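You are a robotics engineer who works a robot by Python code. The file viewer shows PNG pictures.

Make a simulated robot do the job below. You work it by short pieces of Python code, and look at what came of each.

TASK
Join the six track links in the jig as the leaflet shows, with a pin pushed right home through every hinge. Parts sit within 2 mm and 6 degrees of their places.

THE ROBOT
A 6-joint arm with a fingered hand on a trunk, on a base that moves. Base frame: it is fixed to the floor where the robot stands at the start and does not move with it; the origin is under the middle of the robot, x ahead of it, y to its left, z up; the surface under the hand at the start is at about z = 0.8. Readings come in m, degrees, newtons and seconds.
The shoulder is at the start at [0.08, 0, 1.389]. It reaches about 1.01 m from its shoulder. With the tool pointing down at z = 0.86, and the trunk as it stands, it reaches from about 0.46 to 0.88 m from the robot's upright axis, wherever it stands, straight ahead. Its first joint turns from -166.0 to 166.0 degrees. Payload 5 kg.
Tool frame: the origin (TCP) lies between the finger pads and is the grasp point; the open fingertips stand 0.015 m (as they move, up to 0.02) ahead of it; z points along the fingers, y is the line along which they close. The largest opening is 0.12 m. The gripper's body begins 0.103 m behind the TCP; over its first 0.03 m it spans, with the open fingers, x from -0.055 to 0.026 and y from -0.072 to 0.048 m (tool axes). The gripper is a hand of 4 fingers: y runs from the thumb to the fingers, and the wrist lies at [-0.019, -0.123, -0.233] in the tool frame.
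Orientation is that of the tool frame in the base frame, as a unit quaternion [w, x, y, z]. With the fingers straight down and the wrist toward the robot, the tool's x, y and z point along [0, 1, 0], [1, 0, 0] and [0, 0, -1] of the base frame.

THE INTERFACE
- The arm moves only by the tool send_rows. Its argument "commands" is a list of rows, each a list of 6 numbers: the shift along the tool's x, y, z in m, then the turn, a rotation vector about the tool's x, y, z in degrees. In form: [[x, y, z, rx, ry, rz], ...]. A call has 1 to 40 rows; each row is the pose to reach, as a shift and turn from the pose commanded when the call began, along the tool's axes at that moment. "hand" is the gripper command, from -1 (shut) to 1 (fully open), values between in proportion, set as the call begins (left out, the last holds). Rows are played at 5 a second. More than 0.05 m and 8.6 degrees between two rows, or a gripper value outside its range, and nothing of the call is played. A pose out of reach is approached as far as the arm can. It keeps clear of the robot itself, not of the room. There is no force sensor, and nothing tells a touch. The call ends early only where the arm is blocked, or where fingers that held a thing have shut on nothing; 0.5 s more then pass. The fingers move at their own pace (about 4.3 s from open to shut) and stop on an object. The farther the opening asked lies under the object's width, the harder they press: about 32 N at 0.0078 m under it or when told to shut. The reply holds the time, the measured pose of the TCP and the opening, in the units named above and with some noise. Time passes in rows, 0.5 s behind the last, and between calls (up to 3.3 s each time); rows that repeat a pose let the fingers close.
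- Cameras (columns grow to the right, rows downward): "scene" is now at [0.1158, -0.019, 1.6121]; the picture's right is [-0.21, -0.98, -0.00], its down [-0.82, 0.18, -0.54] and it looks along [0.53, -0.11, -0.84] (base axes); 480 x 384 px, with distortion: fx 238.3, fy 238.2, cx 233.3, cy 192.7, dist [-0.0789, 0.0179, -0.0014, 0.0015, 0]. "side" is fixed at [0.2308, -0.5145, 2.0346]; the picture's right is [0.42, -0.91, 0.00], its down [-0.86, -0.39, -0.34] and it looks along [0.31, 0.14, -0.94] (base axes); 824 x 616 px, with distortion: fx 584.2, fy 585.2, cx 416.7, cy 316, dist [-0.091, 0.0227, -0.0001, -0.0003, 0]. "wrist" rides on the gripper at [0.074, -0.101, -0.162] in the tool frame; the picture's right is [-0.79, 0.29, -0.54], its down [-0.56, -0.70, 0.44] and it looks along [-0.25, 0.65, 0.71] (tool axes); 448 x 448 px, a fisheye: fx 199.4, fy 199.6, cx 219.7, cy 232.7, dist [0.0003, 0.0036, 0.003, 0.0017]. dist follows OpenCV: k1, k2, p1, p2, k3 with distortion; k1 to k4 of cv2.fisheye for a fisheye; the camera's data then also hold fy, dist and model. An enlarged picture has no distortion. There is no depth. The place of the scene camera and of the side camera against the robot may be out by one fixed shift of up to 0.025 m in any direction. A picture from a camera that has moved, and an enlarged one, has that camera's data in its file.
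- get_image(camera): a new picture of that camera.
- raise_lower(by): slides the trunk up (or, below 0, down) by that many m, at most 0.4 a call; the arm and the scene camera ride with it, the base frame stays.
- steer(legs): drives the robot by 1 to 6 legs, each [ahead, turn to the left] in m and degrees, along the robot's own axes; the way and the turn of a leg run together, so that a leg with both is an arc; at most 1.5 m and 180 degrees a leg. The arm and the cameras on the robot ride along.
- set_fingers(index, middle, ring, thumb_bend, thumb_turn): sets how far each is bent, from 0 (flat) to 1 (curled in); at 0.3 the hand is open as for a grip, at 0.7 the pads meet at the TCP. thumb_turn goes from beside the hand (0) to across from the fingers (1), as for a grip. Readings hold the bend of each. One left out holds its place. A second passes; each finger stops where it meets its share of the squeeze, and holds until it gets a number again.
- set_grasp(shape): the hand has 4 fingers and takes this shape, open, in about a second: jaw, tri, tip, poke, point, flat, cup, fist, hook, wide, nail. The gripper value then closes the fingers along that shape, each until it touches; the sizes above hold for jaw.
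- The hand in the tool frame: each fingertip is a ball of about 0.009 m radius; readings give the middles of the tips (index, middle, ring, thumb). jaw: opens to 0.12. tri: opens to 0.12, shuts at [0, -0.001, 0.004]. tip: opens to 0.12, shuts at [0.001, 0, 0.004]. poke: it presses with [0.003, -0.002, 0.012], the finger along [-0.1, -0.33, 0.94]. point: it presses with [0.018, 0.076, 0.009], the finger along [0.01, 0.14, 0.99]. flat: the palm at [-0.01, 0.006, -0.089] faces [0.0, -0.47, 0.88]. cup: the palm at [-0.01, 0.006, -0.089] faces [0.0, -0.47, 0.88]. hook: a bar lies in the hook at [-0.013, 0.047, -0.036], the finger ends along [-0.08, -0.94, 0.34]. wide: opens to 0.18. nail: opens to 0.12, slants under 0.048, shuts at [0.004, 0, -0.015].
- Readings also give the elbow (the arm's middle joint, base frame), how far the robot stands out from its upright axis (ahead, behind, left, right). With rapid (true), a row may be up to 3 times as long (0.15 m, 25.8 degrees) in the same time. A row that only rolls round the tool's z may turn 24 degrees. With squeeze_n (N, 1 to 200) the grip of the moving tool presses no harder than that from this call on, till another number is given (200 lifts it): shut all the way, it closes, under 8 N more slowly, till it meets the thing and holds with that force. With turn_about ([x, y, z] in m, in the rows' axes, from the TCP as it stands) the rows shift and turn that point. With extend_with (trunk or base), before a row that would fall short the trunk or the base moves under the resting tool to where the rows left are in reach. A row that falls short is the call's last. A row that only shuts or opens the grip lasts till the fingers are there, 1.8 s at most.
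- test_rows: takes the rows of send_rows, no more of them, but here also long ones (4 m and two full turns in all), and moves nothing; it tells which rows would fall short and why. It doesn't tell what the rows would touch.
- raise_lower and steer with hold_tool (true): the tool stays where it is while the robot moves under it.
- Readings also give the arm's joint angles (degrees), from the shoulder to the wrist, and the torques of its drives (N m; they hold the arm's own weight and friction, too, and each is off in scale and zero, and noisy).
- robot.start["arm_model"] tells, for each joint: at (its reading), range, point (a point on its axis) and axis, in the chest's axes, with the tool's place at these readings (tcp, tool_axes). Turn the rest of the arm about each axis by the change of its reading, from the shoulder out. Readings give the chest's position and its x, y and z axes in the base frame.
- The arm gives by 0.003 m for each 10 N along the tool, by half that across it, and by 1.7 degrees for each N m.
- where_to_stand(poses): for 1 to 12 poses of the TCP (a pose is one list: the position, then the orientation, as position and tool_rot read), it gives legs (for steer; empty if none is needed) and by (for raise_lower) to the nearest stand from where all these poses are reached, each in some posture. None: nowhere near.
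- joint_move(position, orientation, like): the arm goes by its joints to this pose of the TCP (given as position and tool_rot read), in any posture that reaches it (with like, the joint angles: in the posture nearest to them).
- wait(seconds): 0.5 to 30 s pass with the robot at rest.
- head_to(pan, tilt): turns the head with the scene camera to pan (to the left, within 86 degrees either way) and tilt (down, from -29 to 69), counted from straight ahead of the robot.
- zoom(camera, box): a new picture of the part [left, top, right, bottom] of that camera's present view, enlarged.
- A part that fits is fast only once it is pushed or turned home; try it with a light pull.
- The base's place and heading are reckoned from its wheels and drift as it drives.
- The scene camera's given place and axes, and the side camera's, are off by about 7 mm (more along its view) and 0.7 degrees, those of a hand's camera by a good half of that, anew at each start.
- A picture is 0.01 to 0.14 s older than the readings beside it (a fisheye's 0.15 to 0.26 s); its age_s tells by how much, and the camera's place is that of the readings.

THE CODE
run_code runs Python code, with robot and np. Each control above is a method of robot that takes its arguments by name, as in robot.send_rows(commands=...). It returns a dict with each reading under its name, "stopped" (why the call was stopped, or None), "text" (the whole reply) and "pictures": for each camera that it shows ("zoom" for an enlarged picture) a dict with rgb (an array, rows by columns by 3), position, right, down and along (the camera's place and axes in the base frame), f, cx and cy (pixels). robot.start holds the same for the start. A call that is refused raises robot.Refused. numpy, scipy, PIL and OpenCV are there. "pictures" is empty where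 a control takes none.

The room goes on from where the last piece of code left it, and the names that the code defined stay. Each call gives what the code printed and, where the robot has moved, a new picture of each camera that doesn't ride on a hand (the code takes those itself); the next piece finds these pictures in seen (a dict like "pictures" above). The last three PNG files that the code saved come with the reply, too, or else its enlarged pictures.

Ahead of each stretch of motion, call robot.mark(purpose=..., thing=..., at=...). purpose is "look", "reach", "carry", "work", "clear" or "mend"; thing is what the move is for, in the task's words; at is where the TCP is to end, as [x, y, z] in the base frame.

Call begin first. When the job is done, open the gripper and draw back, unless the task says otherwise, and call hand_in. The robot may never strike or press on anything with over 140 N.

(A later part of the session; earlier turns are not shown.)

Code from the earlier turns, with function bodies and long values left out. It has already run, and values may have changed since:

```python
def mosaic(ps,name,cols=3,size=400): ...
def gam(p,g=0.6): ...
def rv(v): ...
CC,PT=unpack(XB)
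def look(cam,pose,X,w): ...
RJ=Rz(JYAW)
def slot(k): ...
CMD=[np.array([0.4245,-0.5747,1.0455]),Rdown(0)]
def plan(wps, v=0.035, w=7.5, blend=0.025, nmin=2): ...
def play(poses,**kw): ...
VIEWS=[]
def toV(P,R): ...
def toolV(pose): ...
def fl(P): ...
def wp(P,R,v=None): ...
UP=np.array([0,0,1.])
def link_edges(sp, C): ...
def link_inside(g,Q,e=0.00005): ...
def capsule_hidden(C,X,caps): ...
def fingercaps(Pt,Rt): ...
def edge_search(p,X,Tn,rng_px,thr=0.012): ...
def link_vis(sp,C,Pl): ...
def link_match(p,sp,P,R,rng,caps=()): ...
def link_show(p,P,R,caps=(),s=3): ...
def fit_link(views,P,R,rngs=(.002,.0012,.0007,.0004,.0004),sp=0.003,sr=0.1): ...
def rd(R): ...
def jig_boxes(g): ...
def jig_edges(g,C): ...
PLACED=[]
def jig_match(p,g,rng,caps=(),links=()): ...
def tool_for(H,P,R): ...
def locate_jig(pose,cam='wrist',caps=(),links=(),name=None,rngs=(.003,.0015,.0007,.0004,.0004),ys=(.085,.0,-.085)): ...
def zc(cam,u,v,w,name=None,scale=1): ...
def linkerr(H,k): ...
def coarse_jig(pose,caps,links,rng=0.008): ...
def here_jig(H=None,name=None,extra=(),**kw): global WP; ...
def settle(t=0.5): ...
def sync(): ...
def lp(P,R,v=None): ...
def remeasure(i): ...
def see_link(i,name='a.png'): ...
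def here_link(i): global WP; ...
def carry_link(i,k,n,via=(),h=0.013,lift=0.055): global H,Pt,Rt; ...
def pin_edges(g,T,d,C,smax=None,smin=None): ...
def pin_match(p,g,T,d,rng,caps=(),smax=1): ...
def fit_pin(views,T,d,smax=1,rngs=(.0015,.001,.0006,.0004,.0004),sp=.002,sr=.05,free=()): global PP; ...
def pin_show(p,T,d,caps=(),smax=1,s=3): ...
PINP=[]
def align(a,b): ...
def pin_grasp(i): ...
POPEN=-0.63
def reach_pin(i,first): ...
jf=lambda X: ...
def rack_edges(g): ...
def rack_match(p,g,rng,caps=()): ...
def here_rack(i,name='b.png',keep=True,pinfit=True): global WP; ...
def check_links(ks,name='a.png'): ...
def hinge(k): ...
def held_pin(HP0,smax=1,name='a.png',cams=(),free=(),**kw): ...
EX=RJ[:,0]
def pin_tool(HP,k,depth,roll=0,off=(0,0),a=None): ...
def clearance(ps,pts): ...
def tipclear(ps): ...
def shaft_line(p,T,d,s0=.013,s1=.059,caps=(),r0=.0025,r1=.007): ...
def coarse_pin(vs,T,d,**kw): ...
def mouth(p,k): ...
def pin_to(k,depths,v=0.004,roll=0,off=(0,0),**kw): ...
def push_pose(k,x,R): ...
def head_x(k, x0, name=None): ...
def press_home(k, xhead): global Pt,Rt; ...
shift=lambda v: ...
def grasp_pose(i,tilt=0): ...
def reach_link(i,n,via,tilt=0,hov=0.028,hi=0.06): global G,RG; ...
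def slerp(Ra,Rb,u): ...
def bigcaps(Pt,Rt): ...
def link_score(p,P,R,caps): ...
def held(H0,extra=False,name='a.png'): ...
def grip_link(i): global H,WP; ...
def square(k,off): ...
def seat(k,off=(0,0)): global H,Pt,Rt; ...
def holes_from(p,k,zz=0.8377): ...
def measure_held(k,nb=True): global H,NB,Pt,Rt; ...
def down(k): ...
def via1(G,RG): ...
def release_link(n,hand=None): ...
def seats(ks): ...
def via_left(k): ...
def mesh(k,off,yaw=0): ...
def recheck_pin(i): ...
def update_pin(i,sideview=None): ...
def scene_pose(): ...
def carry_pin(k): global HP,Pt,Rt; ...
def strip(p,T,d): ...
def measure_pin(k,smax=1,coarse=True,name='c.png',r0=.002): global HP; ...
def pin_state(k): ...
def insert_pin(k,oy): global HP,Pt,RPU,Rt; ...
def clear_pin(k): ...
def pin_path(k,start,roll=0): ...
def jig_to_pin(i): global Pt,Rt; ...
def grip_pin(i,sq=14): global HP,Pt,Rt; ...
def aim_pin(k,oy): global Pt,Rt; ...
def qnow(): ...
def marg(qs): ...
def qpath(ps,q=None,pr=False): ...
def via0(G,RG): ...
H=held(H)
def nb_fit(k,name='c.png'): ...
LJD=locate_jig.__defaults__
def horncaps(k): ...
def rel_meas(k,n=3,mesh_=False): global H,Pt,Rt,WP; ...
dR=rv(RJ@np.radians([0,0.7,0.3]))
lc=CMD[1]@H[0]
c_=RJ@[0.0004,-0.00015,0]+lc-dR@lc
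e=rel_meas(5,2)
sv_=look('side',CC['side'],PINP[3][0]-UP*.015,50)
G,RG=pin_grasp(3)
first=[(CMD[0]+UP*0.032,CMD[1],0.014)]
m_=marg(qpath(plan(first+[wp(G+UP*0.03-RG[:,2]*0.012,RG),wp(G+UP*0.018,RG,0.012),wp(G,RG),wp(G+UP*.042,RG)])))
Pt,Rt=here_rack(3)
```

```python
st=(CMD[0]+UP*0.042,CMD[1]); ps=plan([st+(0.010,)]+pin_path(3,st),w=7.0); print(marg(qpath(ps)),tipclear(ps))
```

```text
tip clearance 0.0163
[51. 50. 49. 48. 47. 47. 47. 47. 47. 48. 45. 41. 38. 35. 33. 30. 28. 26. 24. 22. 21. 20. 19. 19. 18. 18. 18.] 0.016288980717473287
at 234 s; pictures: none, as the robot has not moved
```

```python
vs=carry_pin(3)
```

```text
test 27 every row is in reach
fingertips at the last pose, as now bent (base frame): [[0.478, -0.325, 0.84], [0.424, -0.312, 0.884], [0.401, -0.309, 0.878], [0.473, -0.302, 0.84]]
tip clearance 0.0163
t 239.7 stopped None pos [0.471, -0.3147, 0.8398] d(mm) [-0.8  0.1 -1.2] drot [ 0.05 -0.02 -0.13] gap 0.0064
  q [40.4, -6.3, 0.0, 128.6, -7.3, -71.7, 60.4] tq [-1.23, 9.87, 2.63, 11.35, -0.12, 1.74, 0.15] chest [-0.0004, -0.0003, 1.2716] 
  tips [[0.0038, 0.0098, 0.0049], [-0.0111, -0.0037, -0.0692], [-0.0338, -0.0049, -0.0775], [0.0004, -0.015, 0.0026]]
coarse [20.0702  0.      0.    ]
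jig fit n 348 med 0.25 sd [0.26 0.21 0.21 0.04 0.07 0.03]
 toolV [ 0.4736 -0.3189  0.8373] err mm [0.16 0.14 0.35] deg [-0.06  0.28 -0.08]
jig fit n 450 med 0.25 sd [0.78 0.39 0.56 0.03 0.07 0.02]
  line [-0.6 -3.4] 8.79
  line [ 0.5 -2.6] 3.63
  line [-0.3  0.3] 2.23
  line [-0.1  0. ] 8.49
  line [-0.1  0. ] 3.8
pin fit n [85, 122, 42] med 0.33 sd [0.03 0.03 0.07 0.11 0.06]
in hand [ 1.8  -1.85  2.96] [ 0.7869 -0.1094  0.6073] turn [ 1.71  0.43 -2.14]
tip vs mouth [-5.06  3.37  1.3 ] head [-69.99   0.36   1.13]
mouth [array([-0.11,  0.33,  2.11]), array([-0.05,  0.22,  2.1 ]), array([0.6 , 0.2 , 1.45])]
at 240 s; pictures: scene, side, c.png
```

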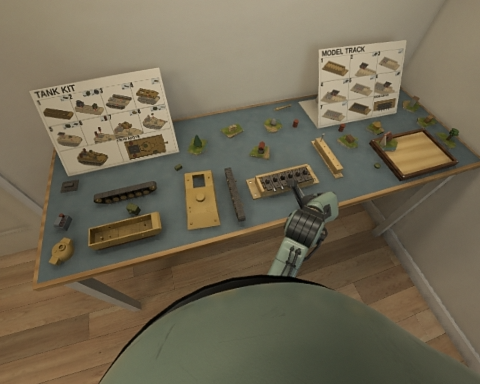

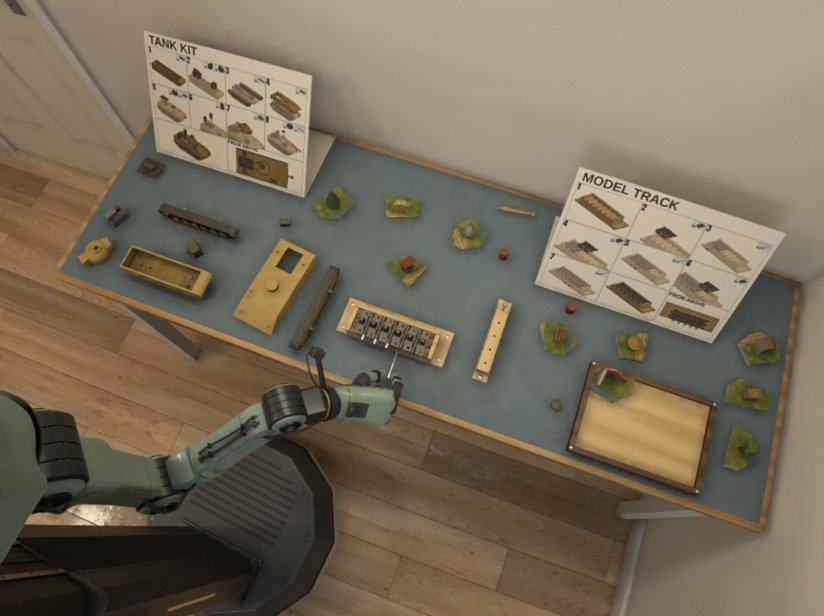

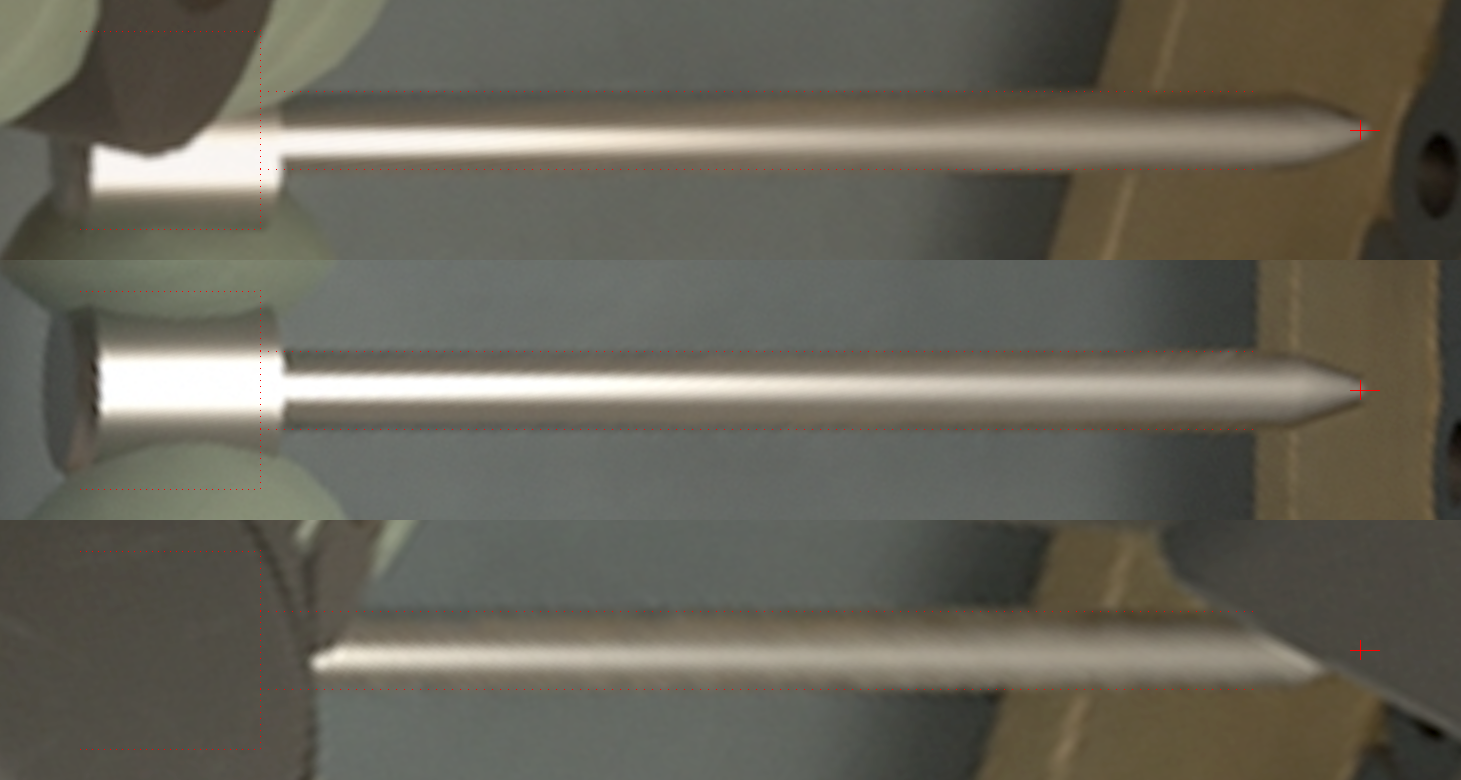

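```python
aim_pin(3,0.0001)
```

```text
t 241.0 stopped None pos [0.4748, -0.3161, 0.8401] d(mm) [-0.6 -1.3  0.3] drot [-0.05 -0.07  0.2 ] gap 0.0064
  q [38.5, -5.9, 0.0, 128.2, -10.8, -72.3, 64.2] tq [-1.31, 10.3, 2.8, 11.38, -0.28, 1.79, 0.21] chest [-0.0003, -0.0003, 1.2716] 
  tips [[0.0038, 0.0098, 0.0049], [-0.0111, -0.0037, -0.0692], [-0.0338, -0.0049, -0.0775], [0.0004, -0.015, 0.0026]]
coarse [19.1188  0.0007  0.    ]
jig fit n 345 med 0.25 sd [0.25 0.19 0.2  0.03 0.07 0.03]
 toolV [ 0.4774 -0.319   0.8363] err mm [0.33 0.04 0.42] deg [-0.03 -0.02  0.17]
  line [-0.1  0. ] 7.17
  line [ 0.4 -0.3] 4.02
  line [ 0.4 -0.1] 2.53
  line [0. 0.] 7.36
  line [0. 0.] 3.99
pin fit n [82, 114, 45] med 0.26 sd [0.03 0.03 0.08 0.11 0.06]
in hand [ 1.88 -1.87  2.94] [ 0.7863 -0.1097  0.6081] turn [ 0.01 -0.06 -0.02]
tip vs mouth [-1.09  0.31  0.4 ] head [-66.09  -0.     0.13]
mouth [array([-0.23,  0.2 ,  2.08]), array([-0.11,  0.2 ,  2.1 ]), array([-0.21,  0.19,  2.06])]
at 242 s; pictures: scene, side, b.png
```

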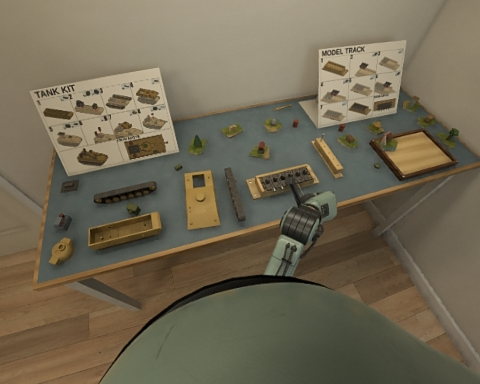

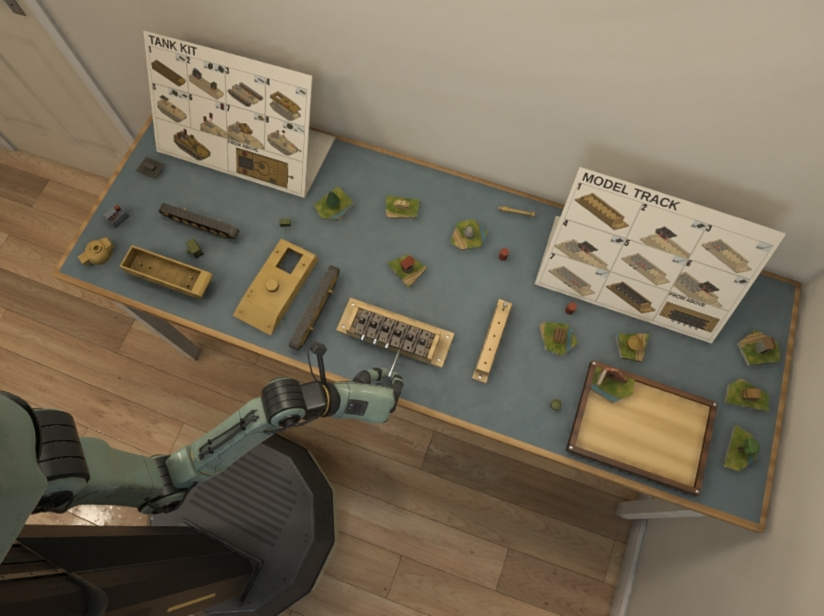

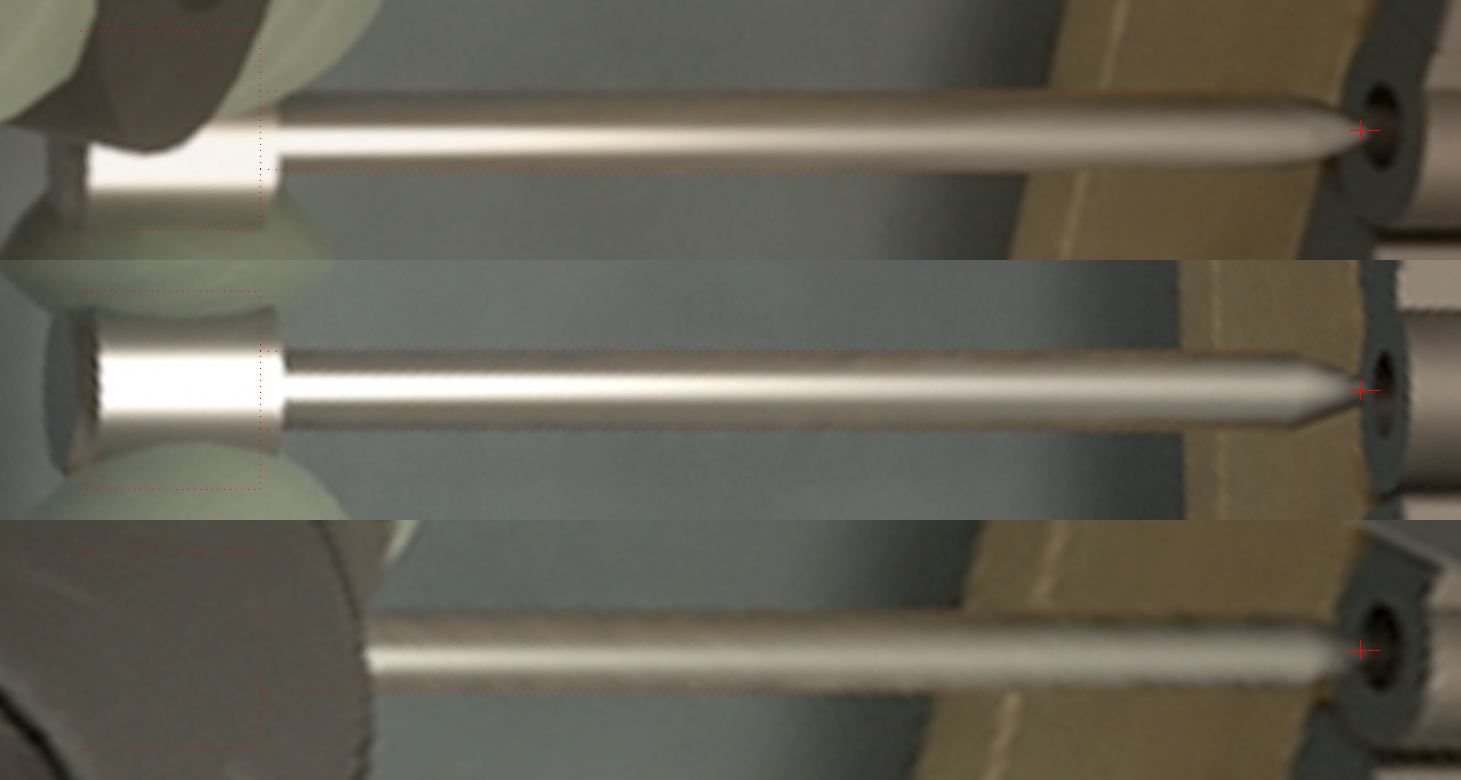

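```python
u=insert_pin(3,0.0001)
```

```text
t 242.9 stopped None pos [0.4814, -0.3136, 0.8403] d(mm) [-0.1  0.6  0.7] drot [0.03 0.2  0.01] gap 0.0057
  q [37.1, -5.0, 0.0, 127.5, -12.2, -73.2, 65.5] tq [-0.99, 10.93, 2.3, 11.35, -0.48, 1.83, 0.29] chest [-0.0004, -0.0002, 1.2716] 
  tips [[0.0021, 0.0099, 0.0042], [-0.0111, -0.0037, -0.0692], [-0.0338, -0.0049, -0.0775], [0.0019, -0.0139, 0.0026]]
coarse [19.101   0.0014  0.0007]
jig fit n 347 med 0.25 sd [0.27 0.19 0.2  0.04 0.08 0.03]
 toolV [ 0.4842 -0.3179  0.8362] err mm [1.02 0.64 0.58] deg [0.09 0.26 0.06]
  line [0.2 1.3] 5.81
  line [0.2 0.9] 3.81
  line [-0.2  0.2] 2.61
  line [0. 0.] 5.86
  line [0.  0.1] 3.8
pin fit n [66, 105, 60] med 0.38 sd [0.03 0.04 0.1  0.15 0.08]
in hand [ 1.44 -1.65  2.98] [ 0.7902 -0.0916  0.606 ] turn [-0.62  0.23  0.84]
tip vs mouth [ 5.38 -0.75 -0.3 ] head [-59.61   0.55  -0.26]
t 245.7 stopped None pos [0.5157, -0.3119, 0.8396] d(mm) [-0.3  0.1 -0.2] drot [0.14 0.2  0.04] gap 0.0056
  q [33.4, -1.3, 0.0, 123.7, -15.1, -73.8, 68.7] tq [-1.13, 12.13, 2.42, 11.09, -0.53, 1.85, 0.27] chest [-0.0005, -0.0002, 1.2716] 
  tips [[0.0031, 0.0093, 0.0046], [-0.0111, -0.0037, -0.0692], [-0.0338, -0.0049, -0.0775], [0.0007, -0.0135, 0.003]]
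coarse [18.0765 -0.0007  0.0021]
jig fit n 372 med 0.25 sd [0.32 0.18 0.17 0.04 0.09 0.03]
 toolV [ 0.518  -0.3162  0.8361] err mm [0.24 0.27 0.37] deg [0.07 0.25 0.07]
hinge 3 head underside at -16.05 mm (pair -16.20)
at 246 s; pictures: scene, side, c.png, a.png
```

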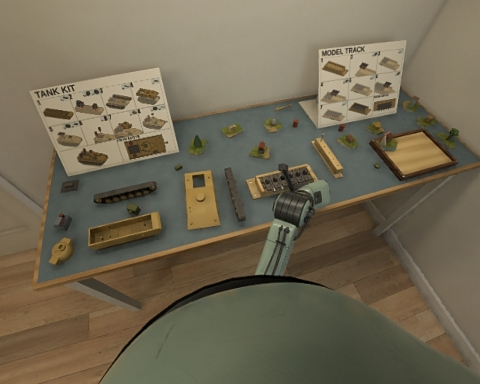

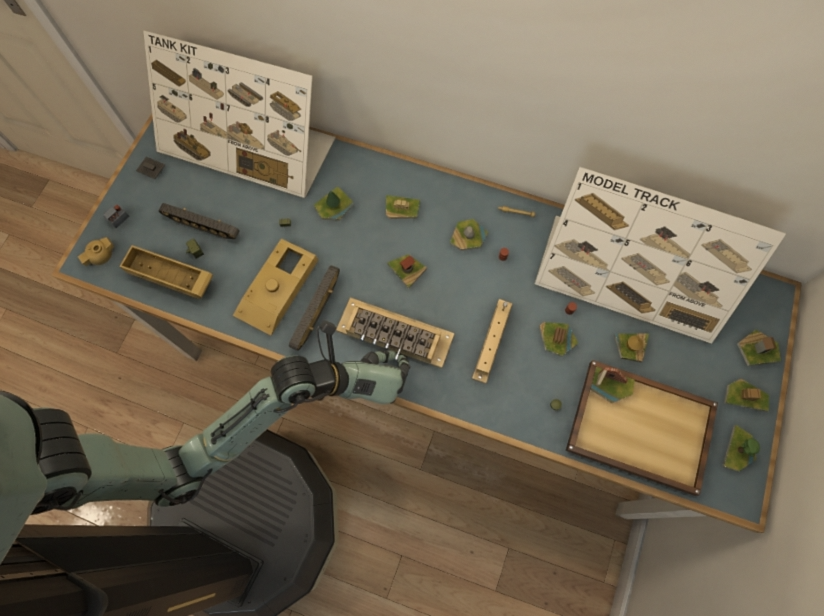

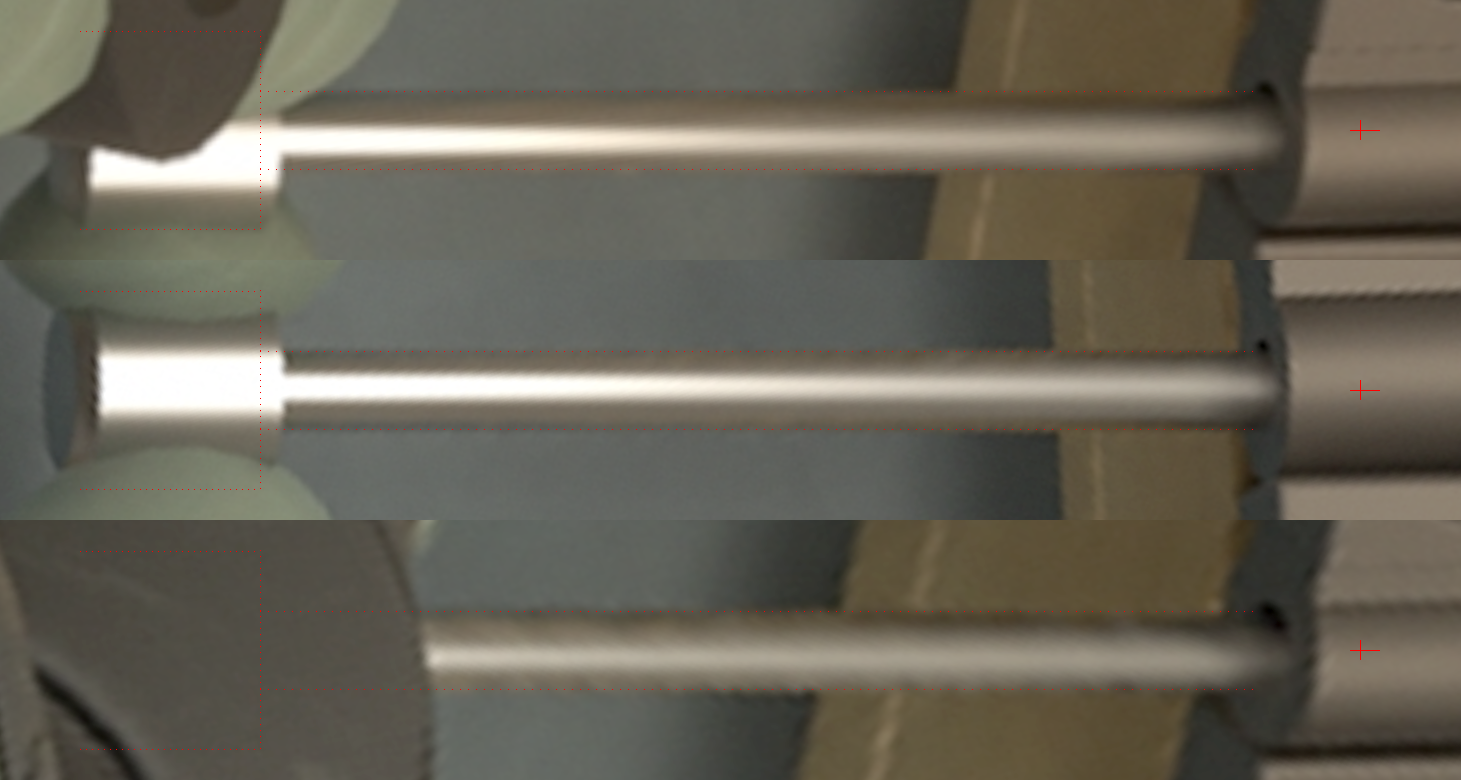

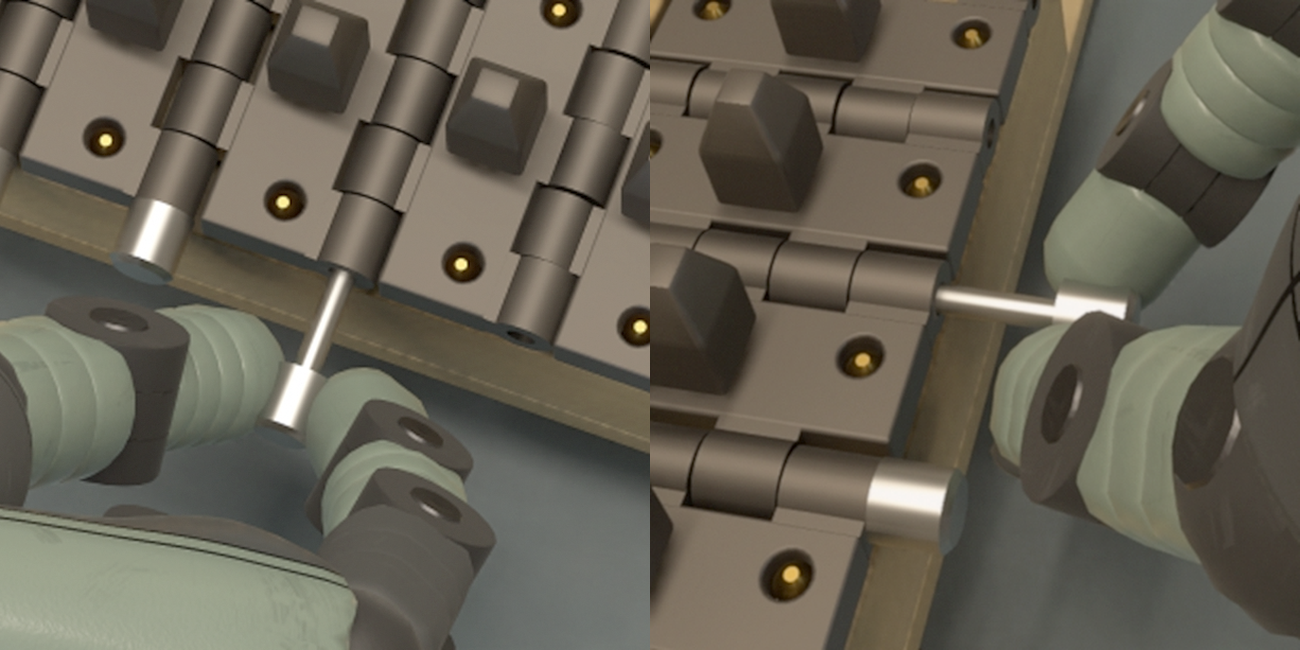

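```python
u=press_home(3,u)
```

```text
t 247.5 stopped None pos [0.5157, -0.3122, 0.8396] d(mm) [-0.3 -0.2 -0.2] drot [0.03 0.2  0.01] gap 0.0156
  q [33.4, -1.3, 0.0, 123.7, -15.2, -73.8, 68.8] tq [-0.95, 11.92, 2.44, 11.34, -0.44, 1.75, 0.2] chest [-0.0004, -0.0003, 1.2716] 
  tips [[0.0017, 0.0147, 0.0051], [-0.0112, -0.0049, -0.0644], [-0.0333, -0.0069, -0.0731], [0.0009, -0.018, 0.0031]]
t 248.9 stopped None pos [0.498, -0.3131, 0.8411] d(mm) [ 0.1 -0.3  0.7] drot [ 0.28  0.05 -0.03] gap 0.0167
  q [35.3, -3.3, 0.0, 125.9, -13.7, -73.7, 67.1] tq [-0.62, 11.53, 2.66, 11.31, -0.37, 1.68, 0.15] chest [-0.0004, -0.0002, 1.2716] 
  tips [[0.0018, 0.0162, 0.0058], [-0.0119, -0.005, -0.0561], [-0.0332, -0.0075, -0.0658], [0.0009, -0.018, 0.0031]]
t 252.4 stopped None pos [0.5192, -0.3113, 0.8411] d(mm) [-3.6 -0.7  0.7] drot [ 0.1   0.31 -0.21] gap 0.0
  q [32.7, -0.7, 0.0, 123.2, -16.0, -74.3, 69.4] tq [-3.07, 14.39, 2.87, 11.31, 0.89, 2.77, 0.42] chest [-0.0011, -0.0003, 1.2716] 
  tips [[0.0033, 0.0047, 0.0047], [-0.0115, -0.0035, -0.0615], [-0.0329, -0.0068, -0.0715], [-0.0011, -0.0091, 0.003]]
hinge 3 head underside at 0.10 mm (pair 0.05)
at 252 s; pictures: scene, side, c.png
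```

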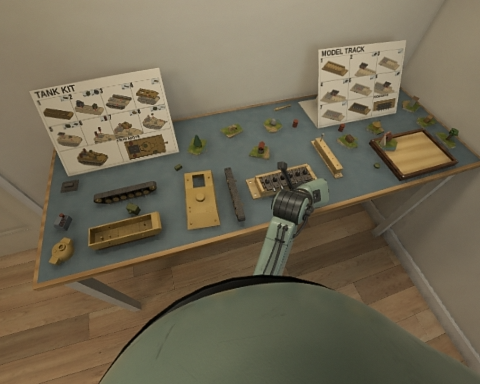

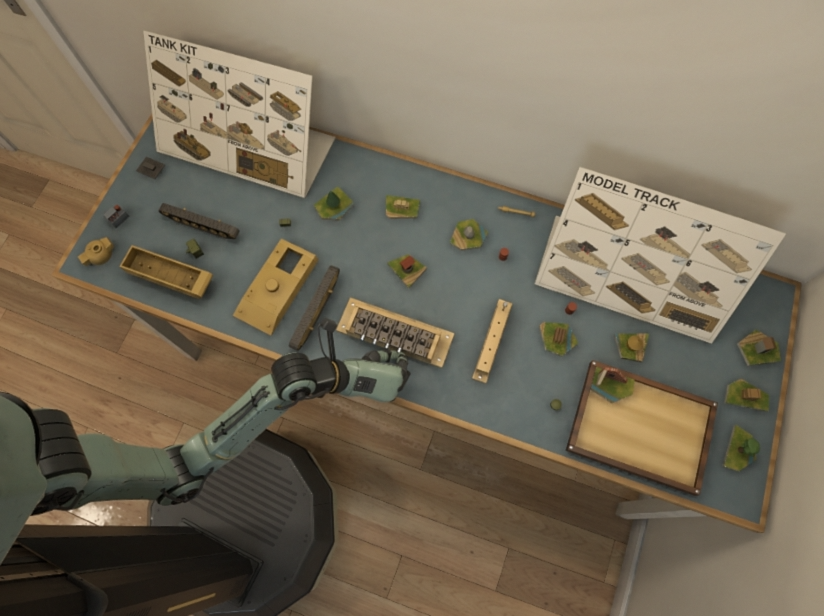

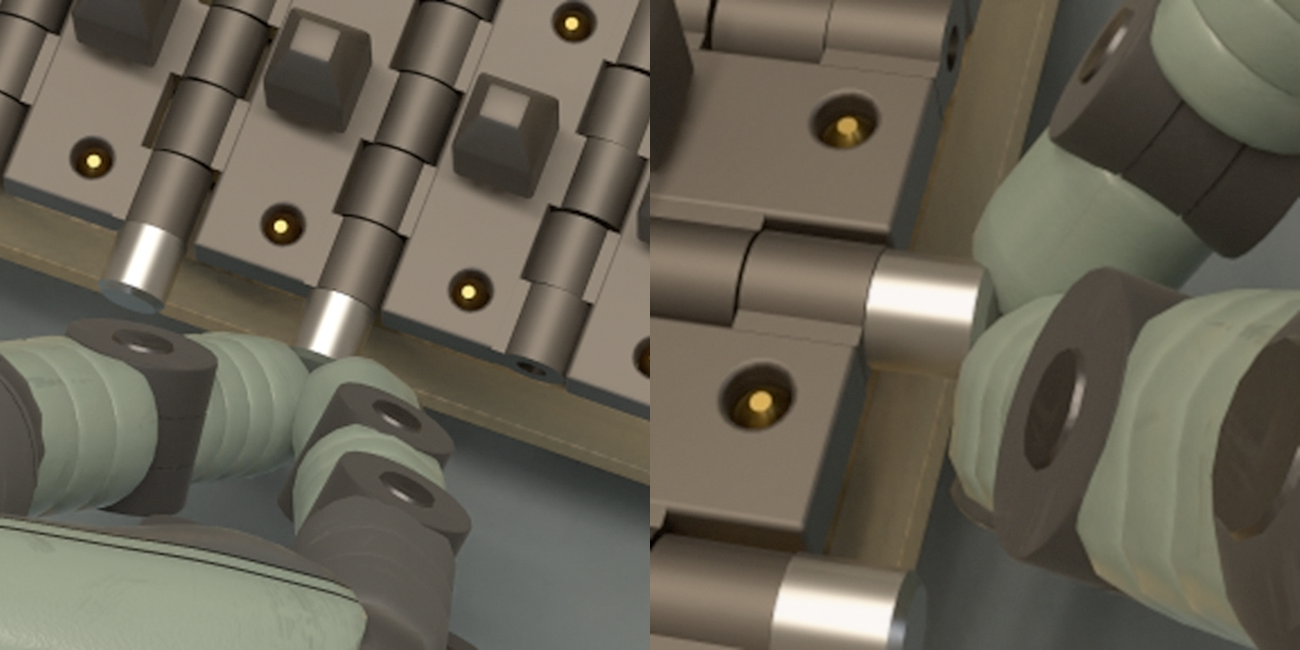

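```python
clear_pin(3); jig_to_pin(4)
seats([3,4,5]); head_x(3,0);
```

```text
t 253.5 stopped None pos [0.5079, -0.3129, 0.8415] d(mm) [ 1.  -1.   1.1] drot [ 0.17  0.2  -0.06] gap 0.0
  q [34.3, -2.3, 0.0, 124.7, -14.5, -73.8, 68.0] tq [-1.53, 11.79, 2.61, 11.14, -0.52, 1.64, 0.31] chest [-0.0002, -0.0011, 1.2705] 
  tips [[0.0044, 0.0052, 0.005], [-0.0113, -0.0039, -0.0613], [-0.0329, -0.0068, -0.0715], [-0.0011, -0.0091, 0.003]]
test 24 every row is in reach
fingertips at the last pose, as now bent (base frame): [[0.722, -0.471, 0.881], [0.684, -0.447, 0.934], [0.686, -0.455, 0.957], [0.713, -0.482, 0.886]]
t 258.7 stopped None pos [0.7182, -0.4741, 0.8867] d(mm) [ 1.1 -0.6 -0.4] drot [-0.02  0.01 -0.07] gap 0.0236
  q [45.7, 36.9, 0.0, 71.7, 43.1, -62.3, -108.9] tq [-0.95, 26.31, 2.47, 12.2, 1.45, 1.31, 0.38] chest [-0.0002, -0.0013, 1.2705] 
  tips [[0.0006, 0.0208, 0.0052], [-0.0111, -0.0043, -0.0553], [-0.0331, -0.0078, -0.0659], [0.0002, -0.0216, 0.003]]
rack fit n [124, 81, 141] med 0.25
 toolV [ 0.7181 -0.4796  0.8828] err mm [ 0.47 -0.04  0.09] deg [ 0.1  -0.07 -0.03]
pin fit n [83] med 0.17 sd [0.31 0.1  0.1  0.26 0.06]
 pin off [-0.23  0.15  0.01]
pin fit n [83, 71] med 0.18 sd [0.03 0.01 0.03 0.18 0.05]
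pin moved [ 0.06  0.02 -0.09]
slot 3 hole-peg mm [[0.36, -0.1], [0.36000000000000004, -0.15000000000000002]]
slot 4 hole-peg mm [[0.38999999999999996, -0.2], [0.37, -0.2]]
slot 5 hole-peg mm [[-0.03, 0.31000000000000005], [-0.03, 0.31]]
hinge 3 head underside at 0.00 mm (pair 0.00)
at 259 s; pictures: scene, side, b.png
```

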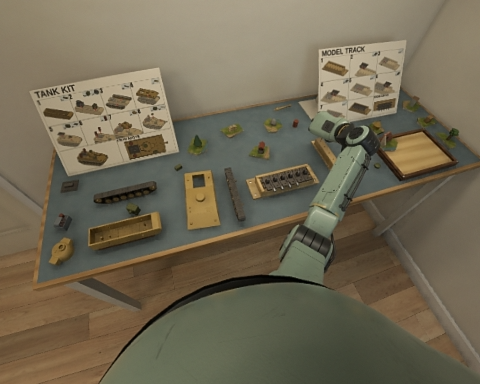

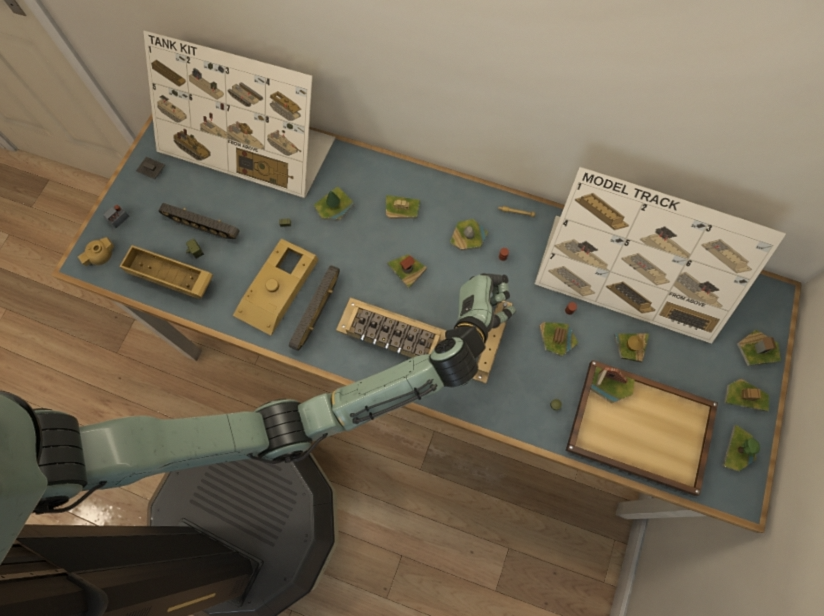

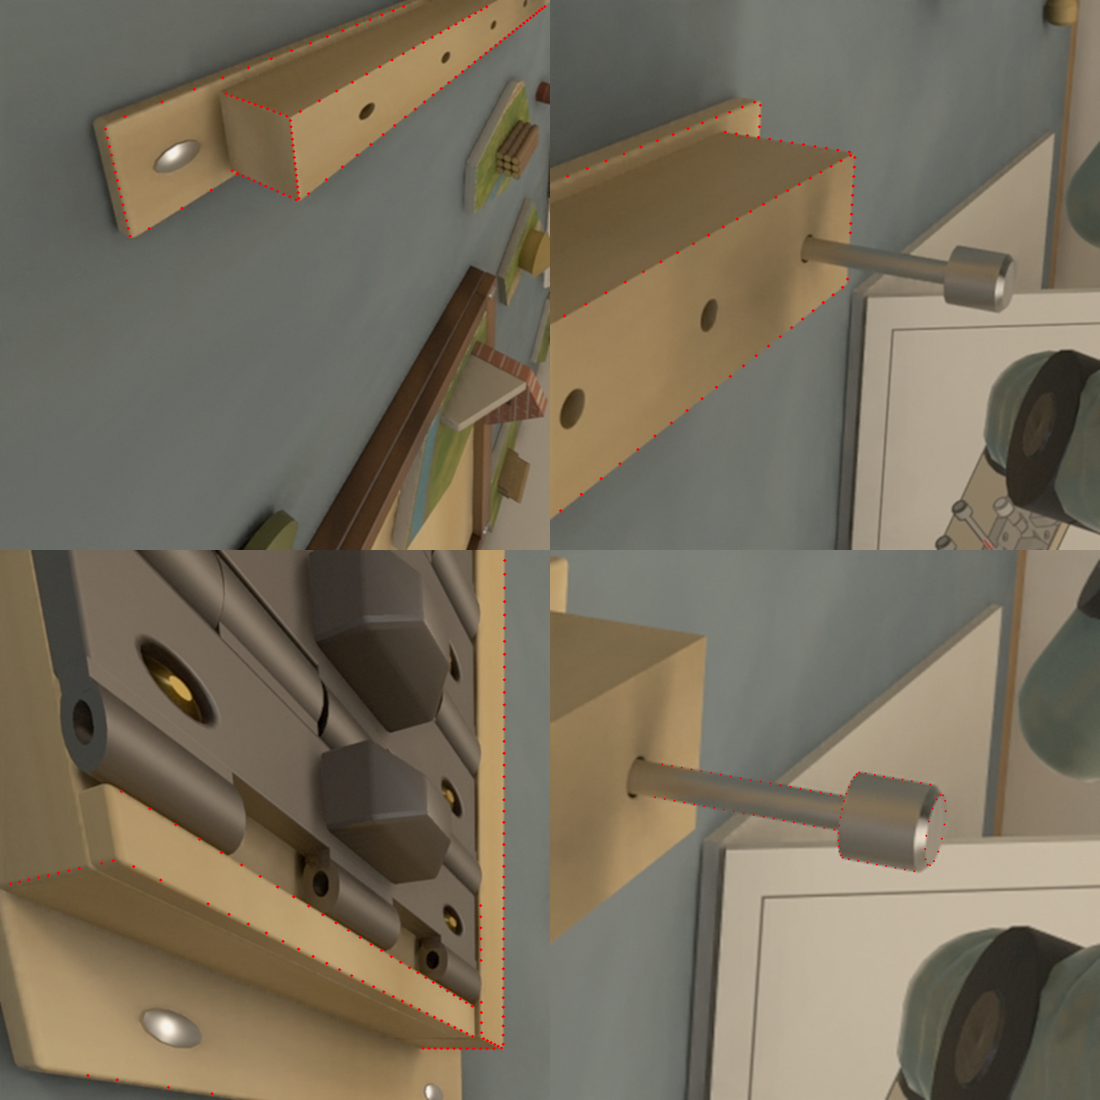

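```python
ims=[]
for k in range(4):
    u_,p_=head_x(k,0)
    p_=look('side',CC['side'],hinge(k)-EX*0.002,22); ims.append(gam(p_,.7))
    holes_from(look('side',CC['side'],slot(k),50),k)
mosaic(ims,'a.png',2,600)
```

```text
hinge 0 head underside at 0.35 mm (pair 0.30)
slot 0 hole [0.41 0.18] peg [0.04 0.08]
slot 0 hole [0.42 0.19] peg [0.07 0.09]
hinge 1 head underside at 0.35 mm (pair 0.30)
slot 1 hole [0.41 0.47] peg [0.03 0.05]
slot 1 hole [0.4  0.47] peg [0.03 0.05]
hinge 2 head underside at 0.35 mm (pair 0.35)
slot 2 hole [0.42 0.46] peg [0.05 0.05]
slot 2 hole [0.4  0.49] peg [0.05 0.06]
hinge 3 head underside at 0.00 mm (pair 0.00)
slot 3 hole [ 0.41 -0.05] peg [0.05 0.03]
slot 3 hole [ 0.4  -0.09] peg [0.03 0.05]
at 259 s; pictures: a.png
```

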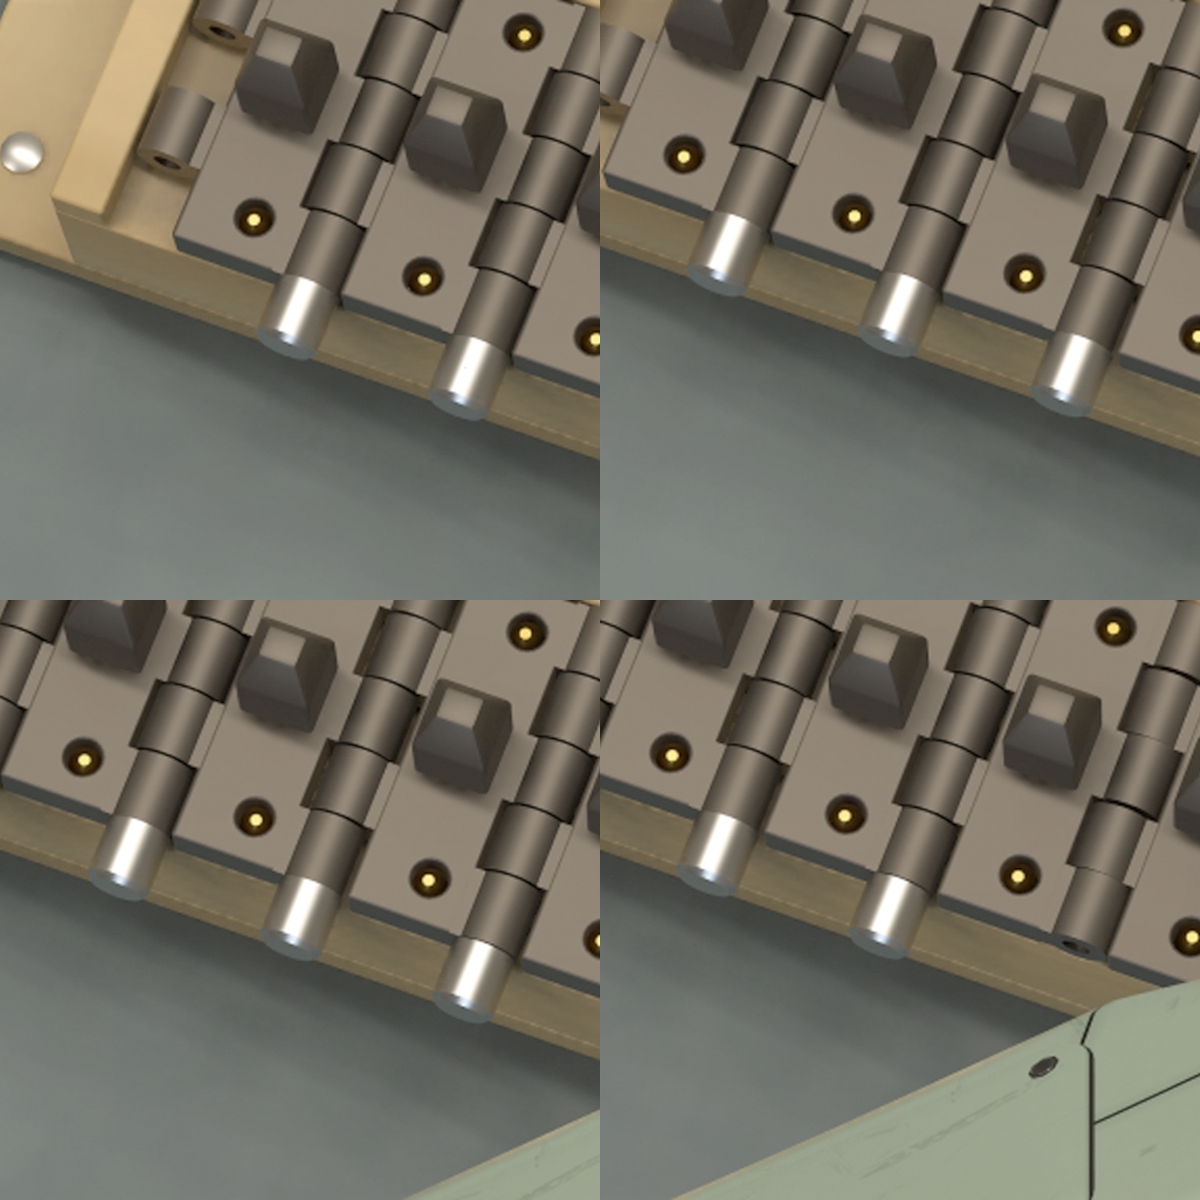

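```python
grip_pin(4)
st=(CMD[0]+UP*0.042,CMD[1]); ps=plan([st+(0.010,)]+pin_path(4,st),w=7.0); print(marg(qpath(ps)),tipclear(ps))
```

```text
t 260.5 stopped None pos [0.7177, -0.4731, 0.8696] d(mm) [1.  0.4 0.7] drot [ 0.28  0.24 -0.17] gap 0.0236
  q [45.7, 36.2, 0.0, 69.9, 44.1, -60.5, -110.8] tq [-0.73, 27.38, 2.57, 11.58, 1.45, 1.28, 0.33] chest [-0.0004, -0.0012, 1.2705] 
  tips [[0.0006, 0.0208, 0.0052], [-0.0111, -0.0043, -0.0553], [-0.0331, -0.0078, -0.0659], [0.0002, -0.0216, 0.003]]
t 262.2 stopped None pos [0.7178, -0.473, 0.8695] d(mm) [1.1 0.5 0.6] drot [ 0.28  0.24 -0.17] gap 0.0059
  q [45.7, 36.2, 0.0, 69.8, 44.1, -60.5, -110.8] tq [-0.82, 26.65, 2.57, 11.79, 1.37, 1.36, 0.3] chest [-0.0003, -0.0012, 1.2705] 
  tips [[0.0028, 0.0108, 0.0051], [-0.0107, -0.0043, -0.0619], [-0.0324, -0.0082, -0.0709], [0.0002, -0.0122, 0.0027]]
rack fit n [105, 82, 129] med 0.23
 toolV [ 0.7179 -0.479   0.865 ] err mm [0.68 0.46 0.49] deg [ 0.25  0.11 -0.06]
pin fit n [57] med 0.14 sd [0.38 0.13 0.09 0.58 0.15]
pin in hand: pinch pt [ 1.34 -0.47  3.26] dir [ 0.7772 -0.0745  0.6248] change [ 0.45  0.38 -0.11] [ 0.29 -0.81 -0.45]
tip clearance 0.0163
[54. 54. 52. 51. 50. 49. 49. 48. 48. 48. 46. 43. 40. 37. 35. 32. 30. 28. 27. 25. 24. 23. 22. 21. 21. 21. 21.] 0.016344541218186365
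at 262 s; pictures: scene, side, b.png, a.png
```

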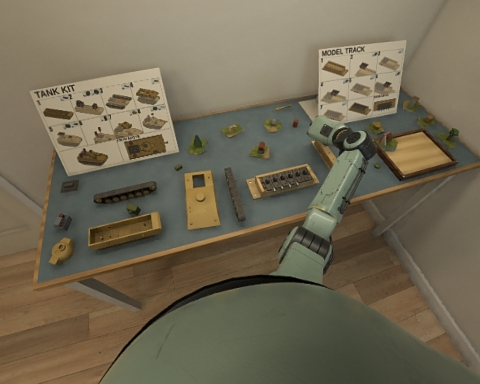

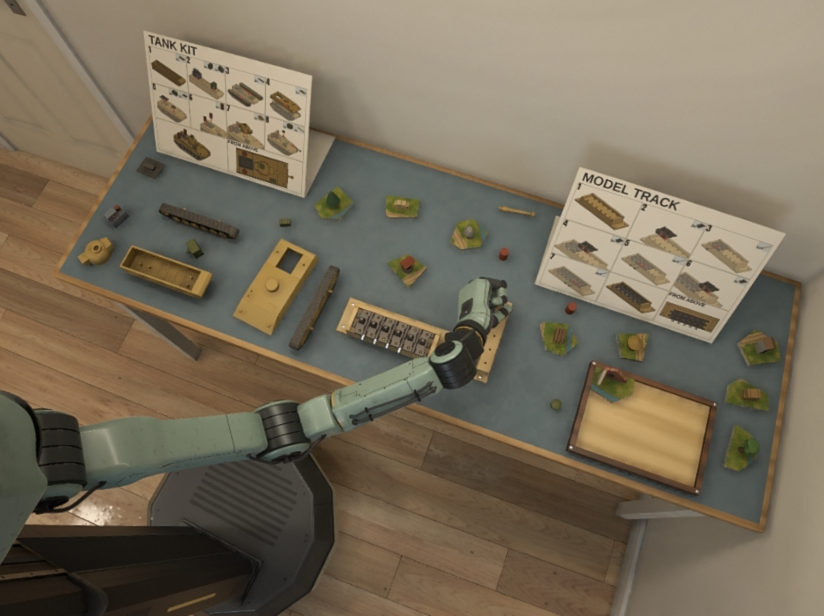

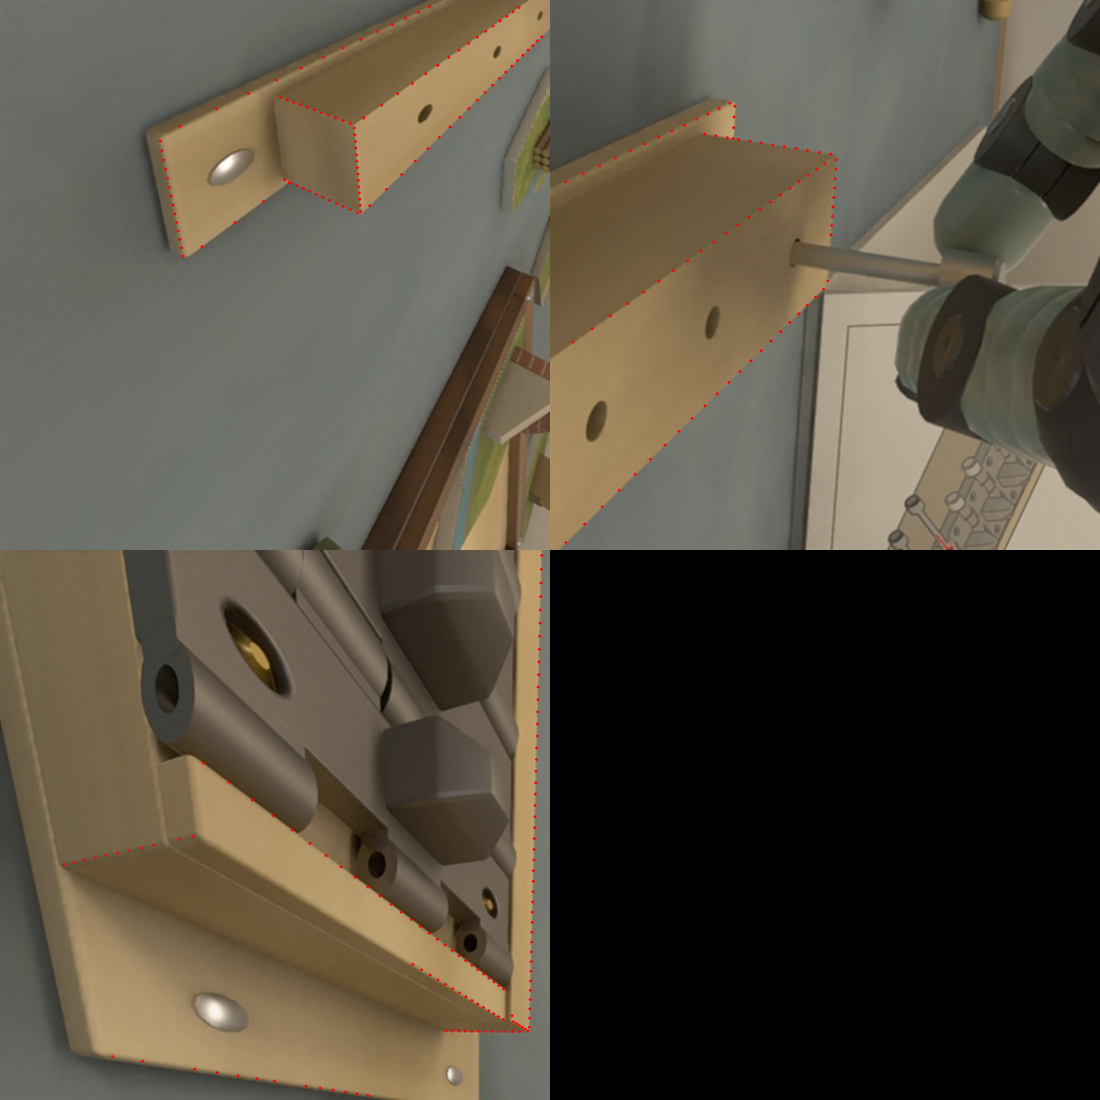

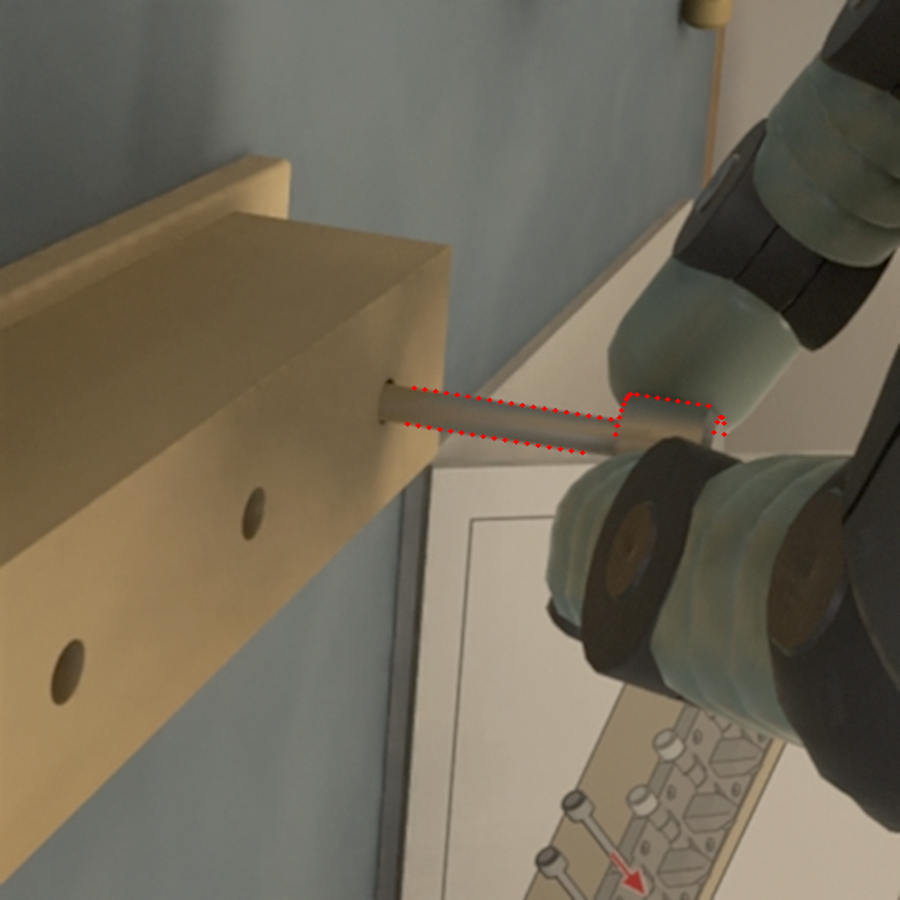

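```python
vs=carry_pin(4)
```

```text
test 27 every row is in reach
fingertips at the last pose, as now bent (base frame): [[0.48, -0.353, 0.839], [0.427, -0.339, 0.883], [0.404, -0.336, 0.877], [0.475, -0.33, 0.839]]
tip clearance 0.0163
t 268.0 stopped None pos [0.4737, -0.3417, 0.8411] d(mm) [0.1 0.2 0.4] drot [0.01 0.23 0.34] gap 0.0052
  q [44.0, -3.5, 0.0, 126.0, -4.2, -71.6, 56.9] tq [-0.73, 11.55, 2.65, 11.73, -0.02, 1.83, 0.2] chest [-0.0004, -0.0011, 1.2705] 
  tips [[0.0028, 0.0108, 0.0051], [-0.0113, -0.0016, -0.0694], [-0.0332, -0.0043, -0.0773], [0.0007, -0.0124, 0.0028]]
coarse [18.3461 -0.0007  0.0028]
jig fit n 242 med 0.26 sd [0.43 0.45 0.33 0.08 0.12 0.06]
 toolV [ 0.4736 -0.3426  0.8409] err mm [-1.49  3.53  4.22] deg [-0.93  1.22 -0.41]
jig fit n 450 med 0.25 sd [0.78 0.39 0.57 0.03 0.07 0.02]
  line [ 1.2 -3.7] 1.92
  line [-1.5 -4. ] 2.17
  line [0.4 0.3] 2.09
  line [ 0.4 -0.1] 1.97
  line [-0.2  0.4] 2.48
pin fit n [50, 75, 31] med 0.49 sd [0.05 0.04 0.14 0.2  0.08]
in hand [-0.99  0.36  6.62] [ 0.8138 -0.1381  0.5645] turn [ 2.88  3.3  -3.34]
tip vs mouth [-7.33  6.91  2.13] head [-72.13   2.33  -0.1 ]
mouth [array([-0.76,  0.5 ,  2.18]), array([0.27, 0.31, 2.09]), array([-1.18,  0.14,  1.31])]
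at 269 s; pictures: scene, side, c.png
```

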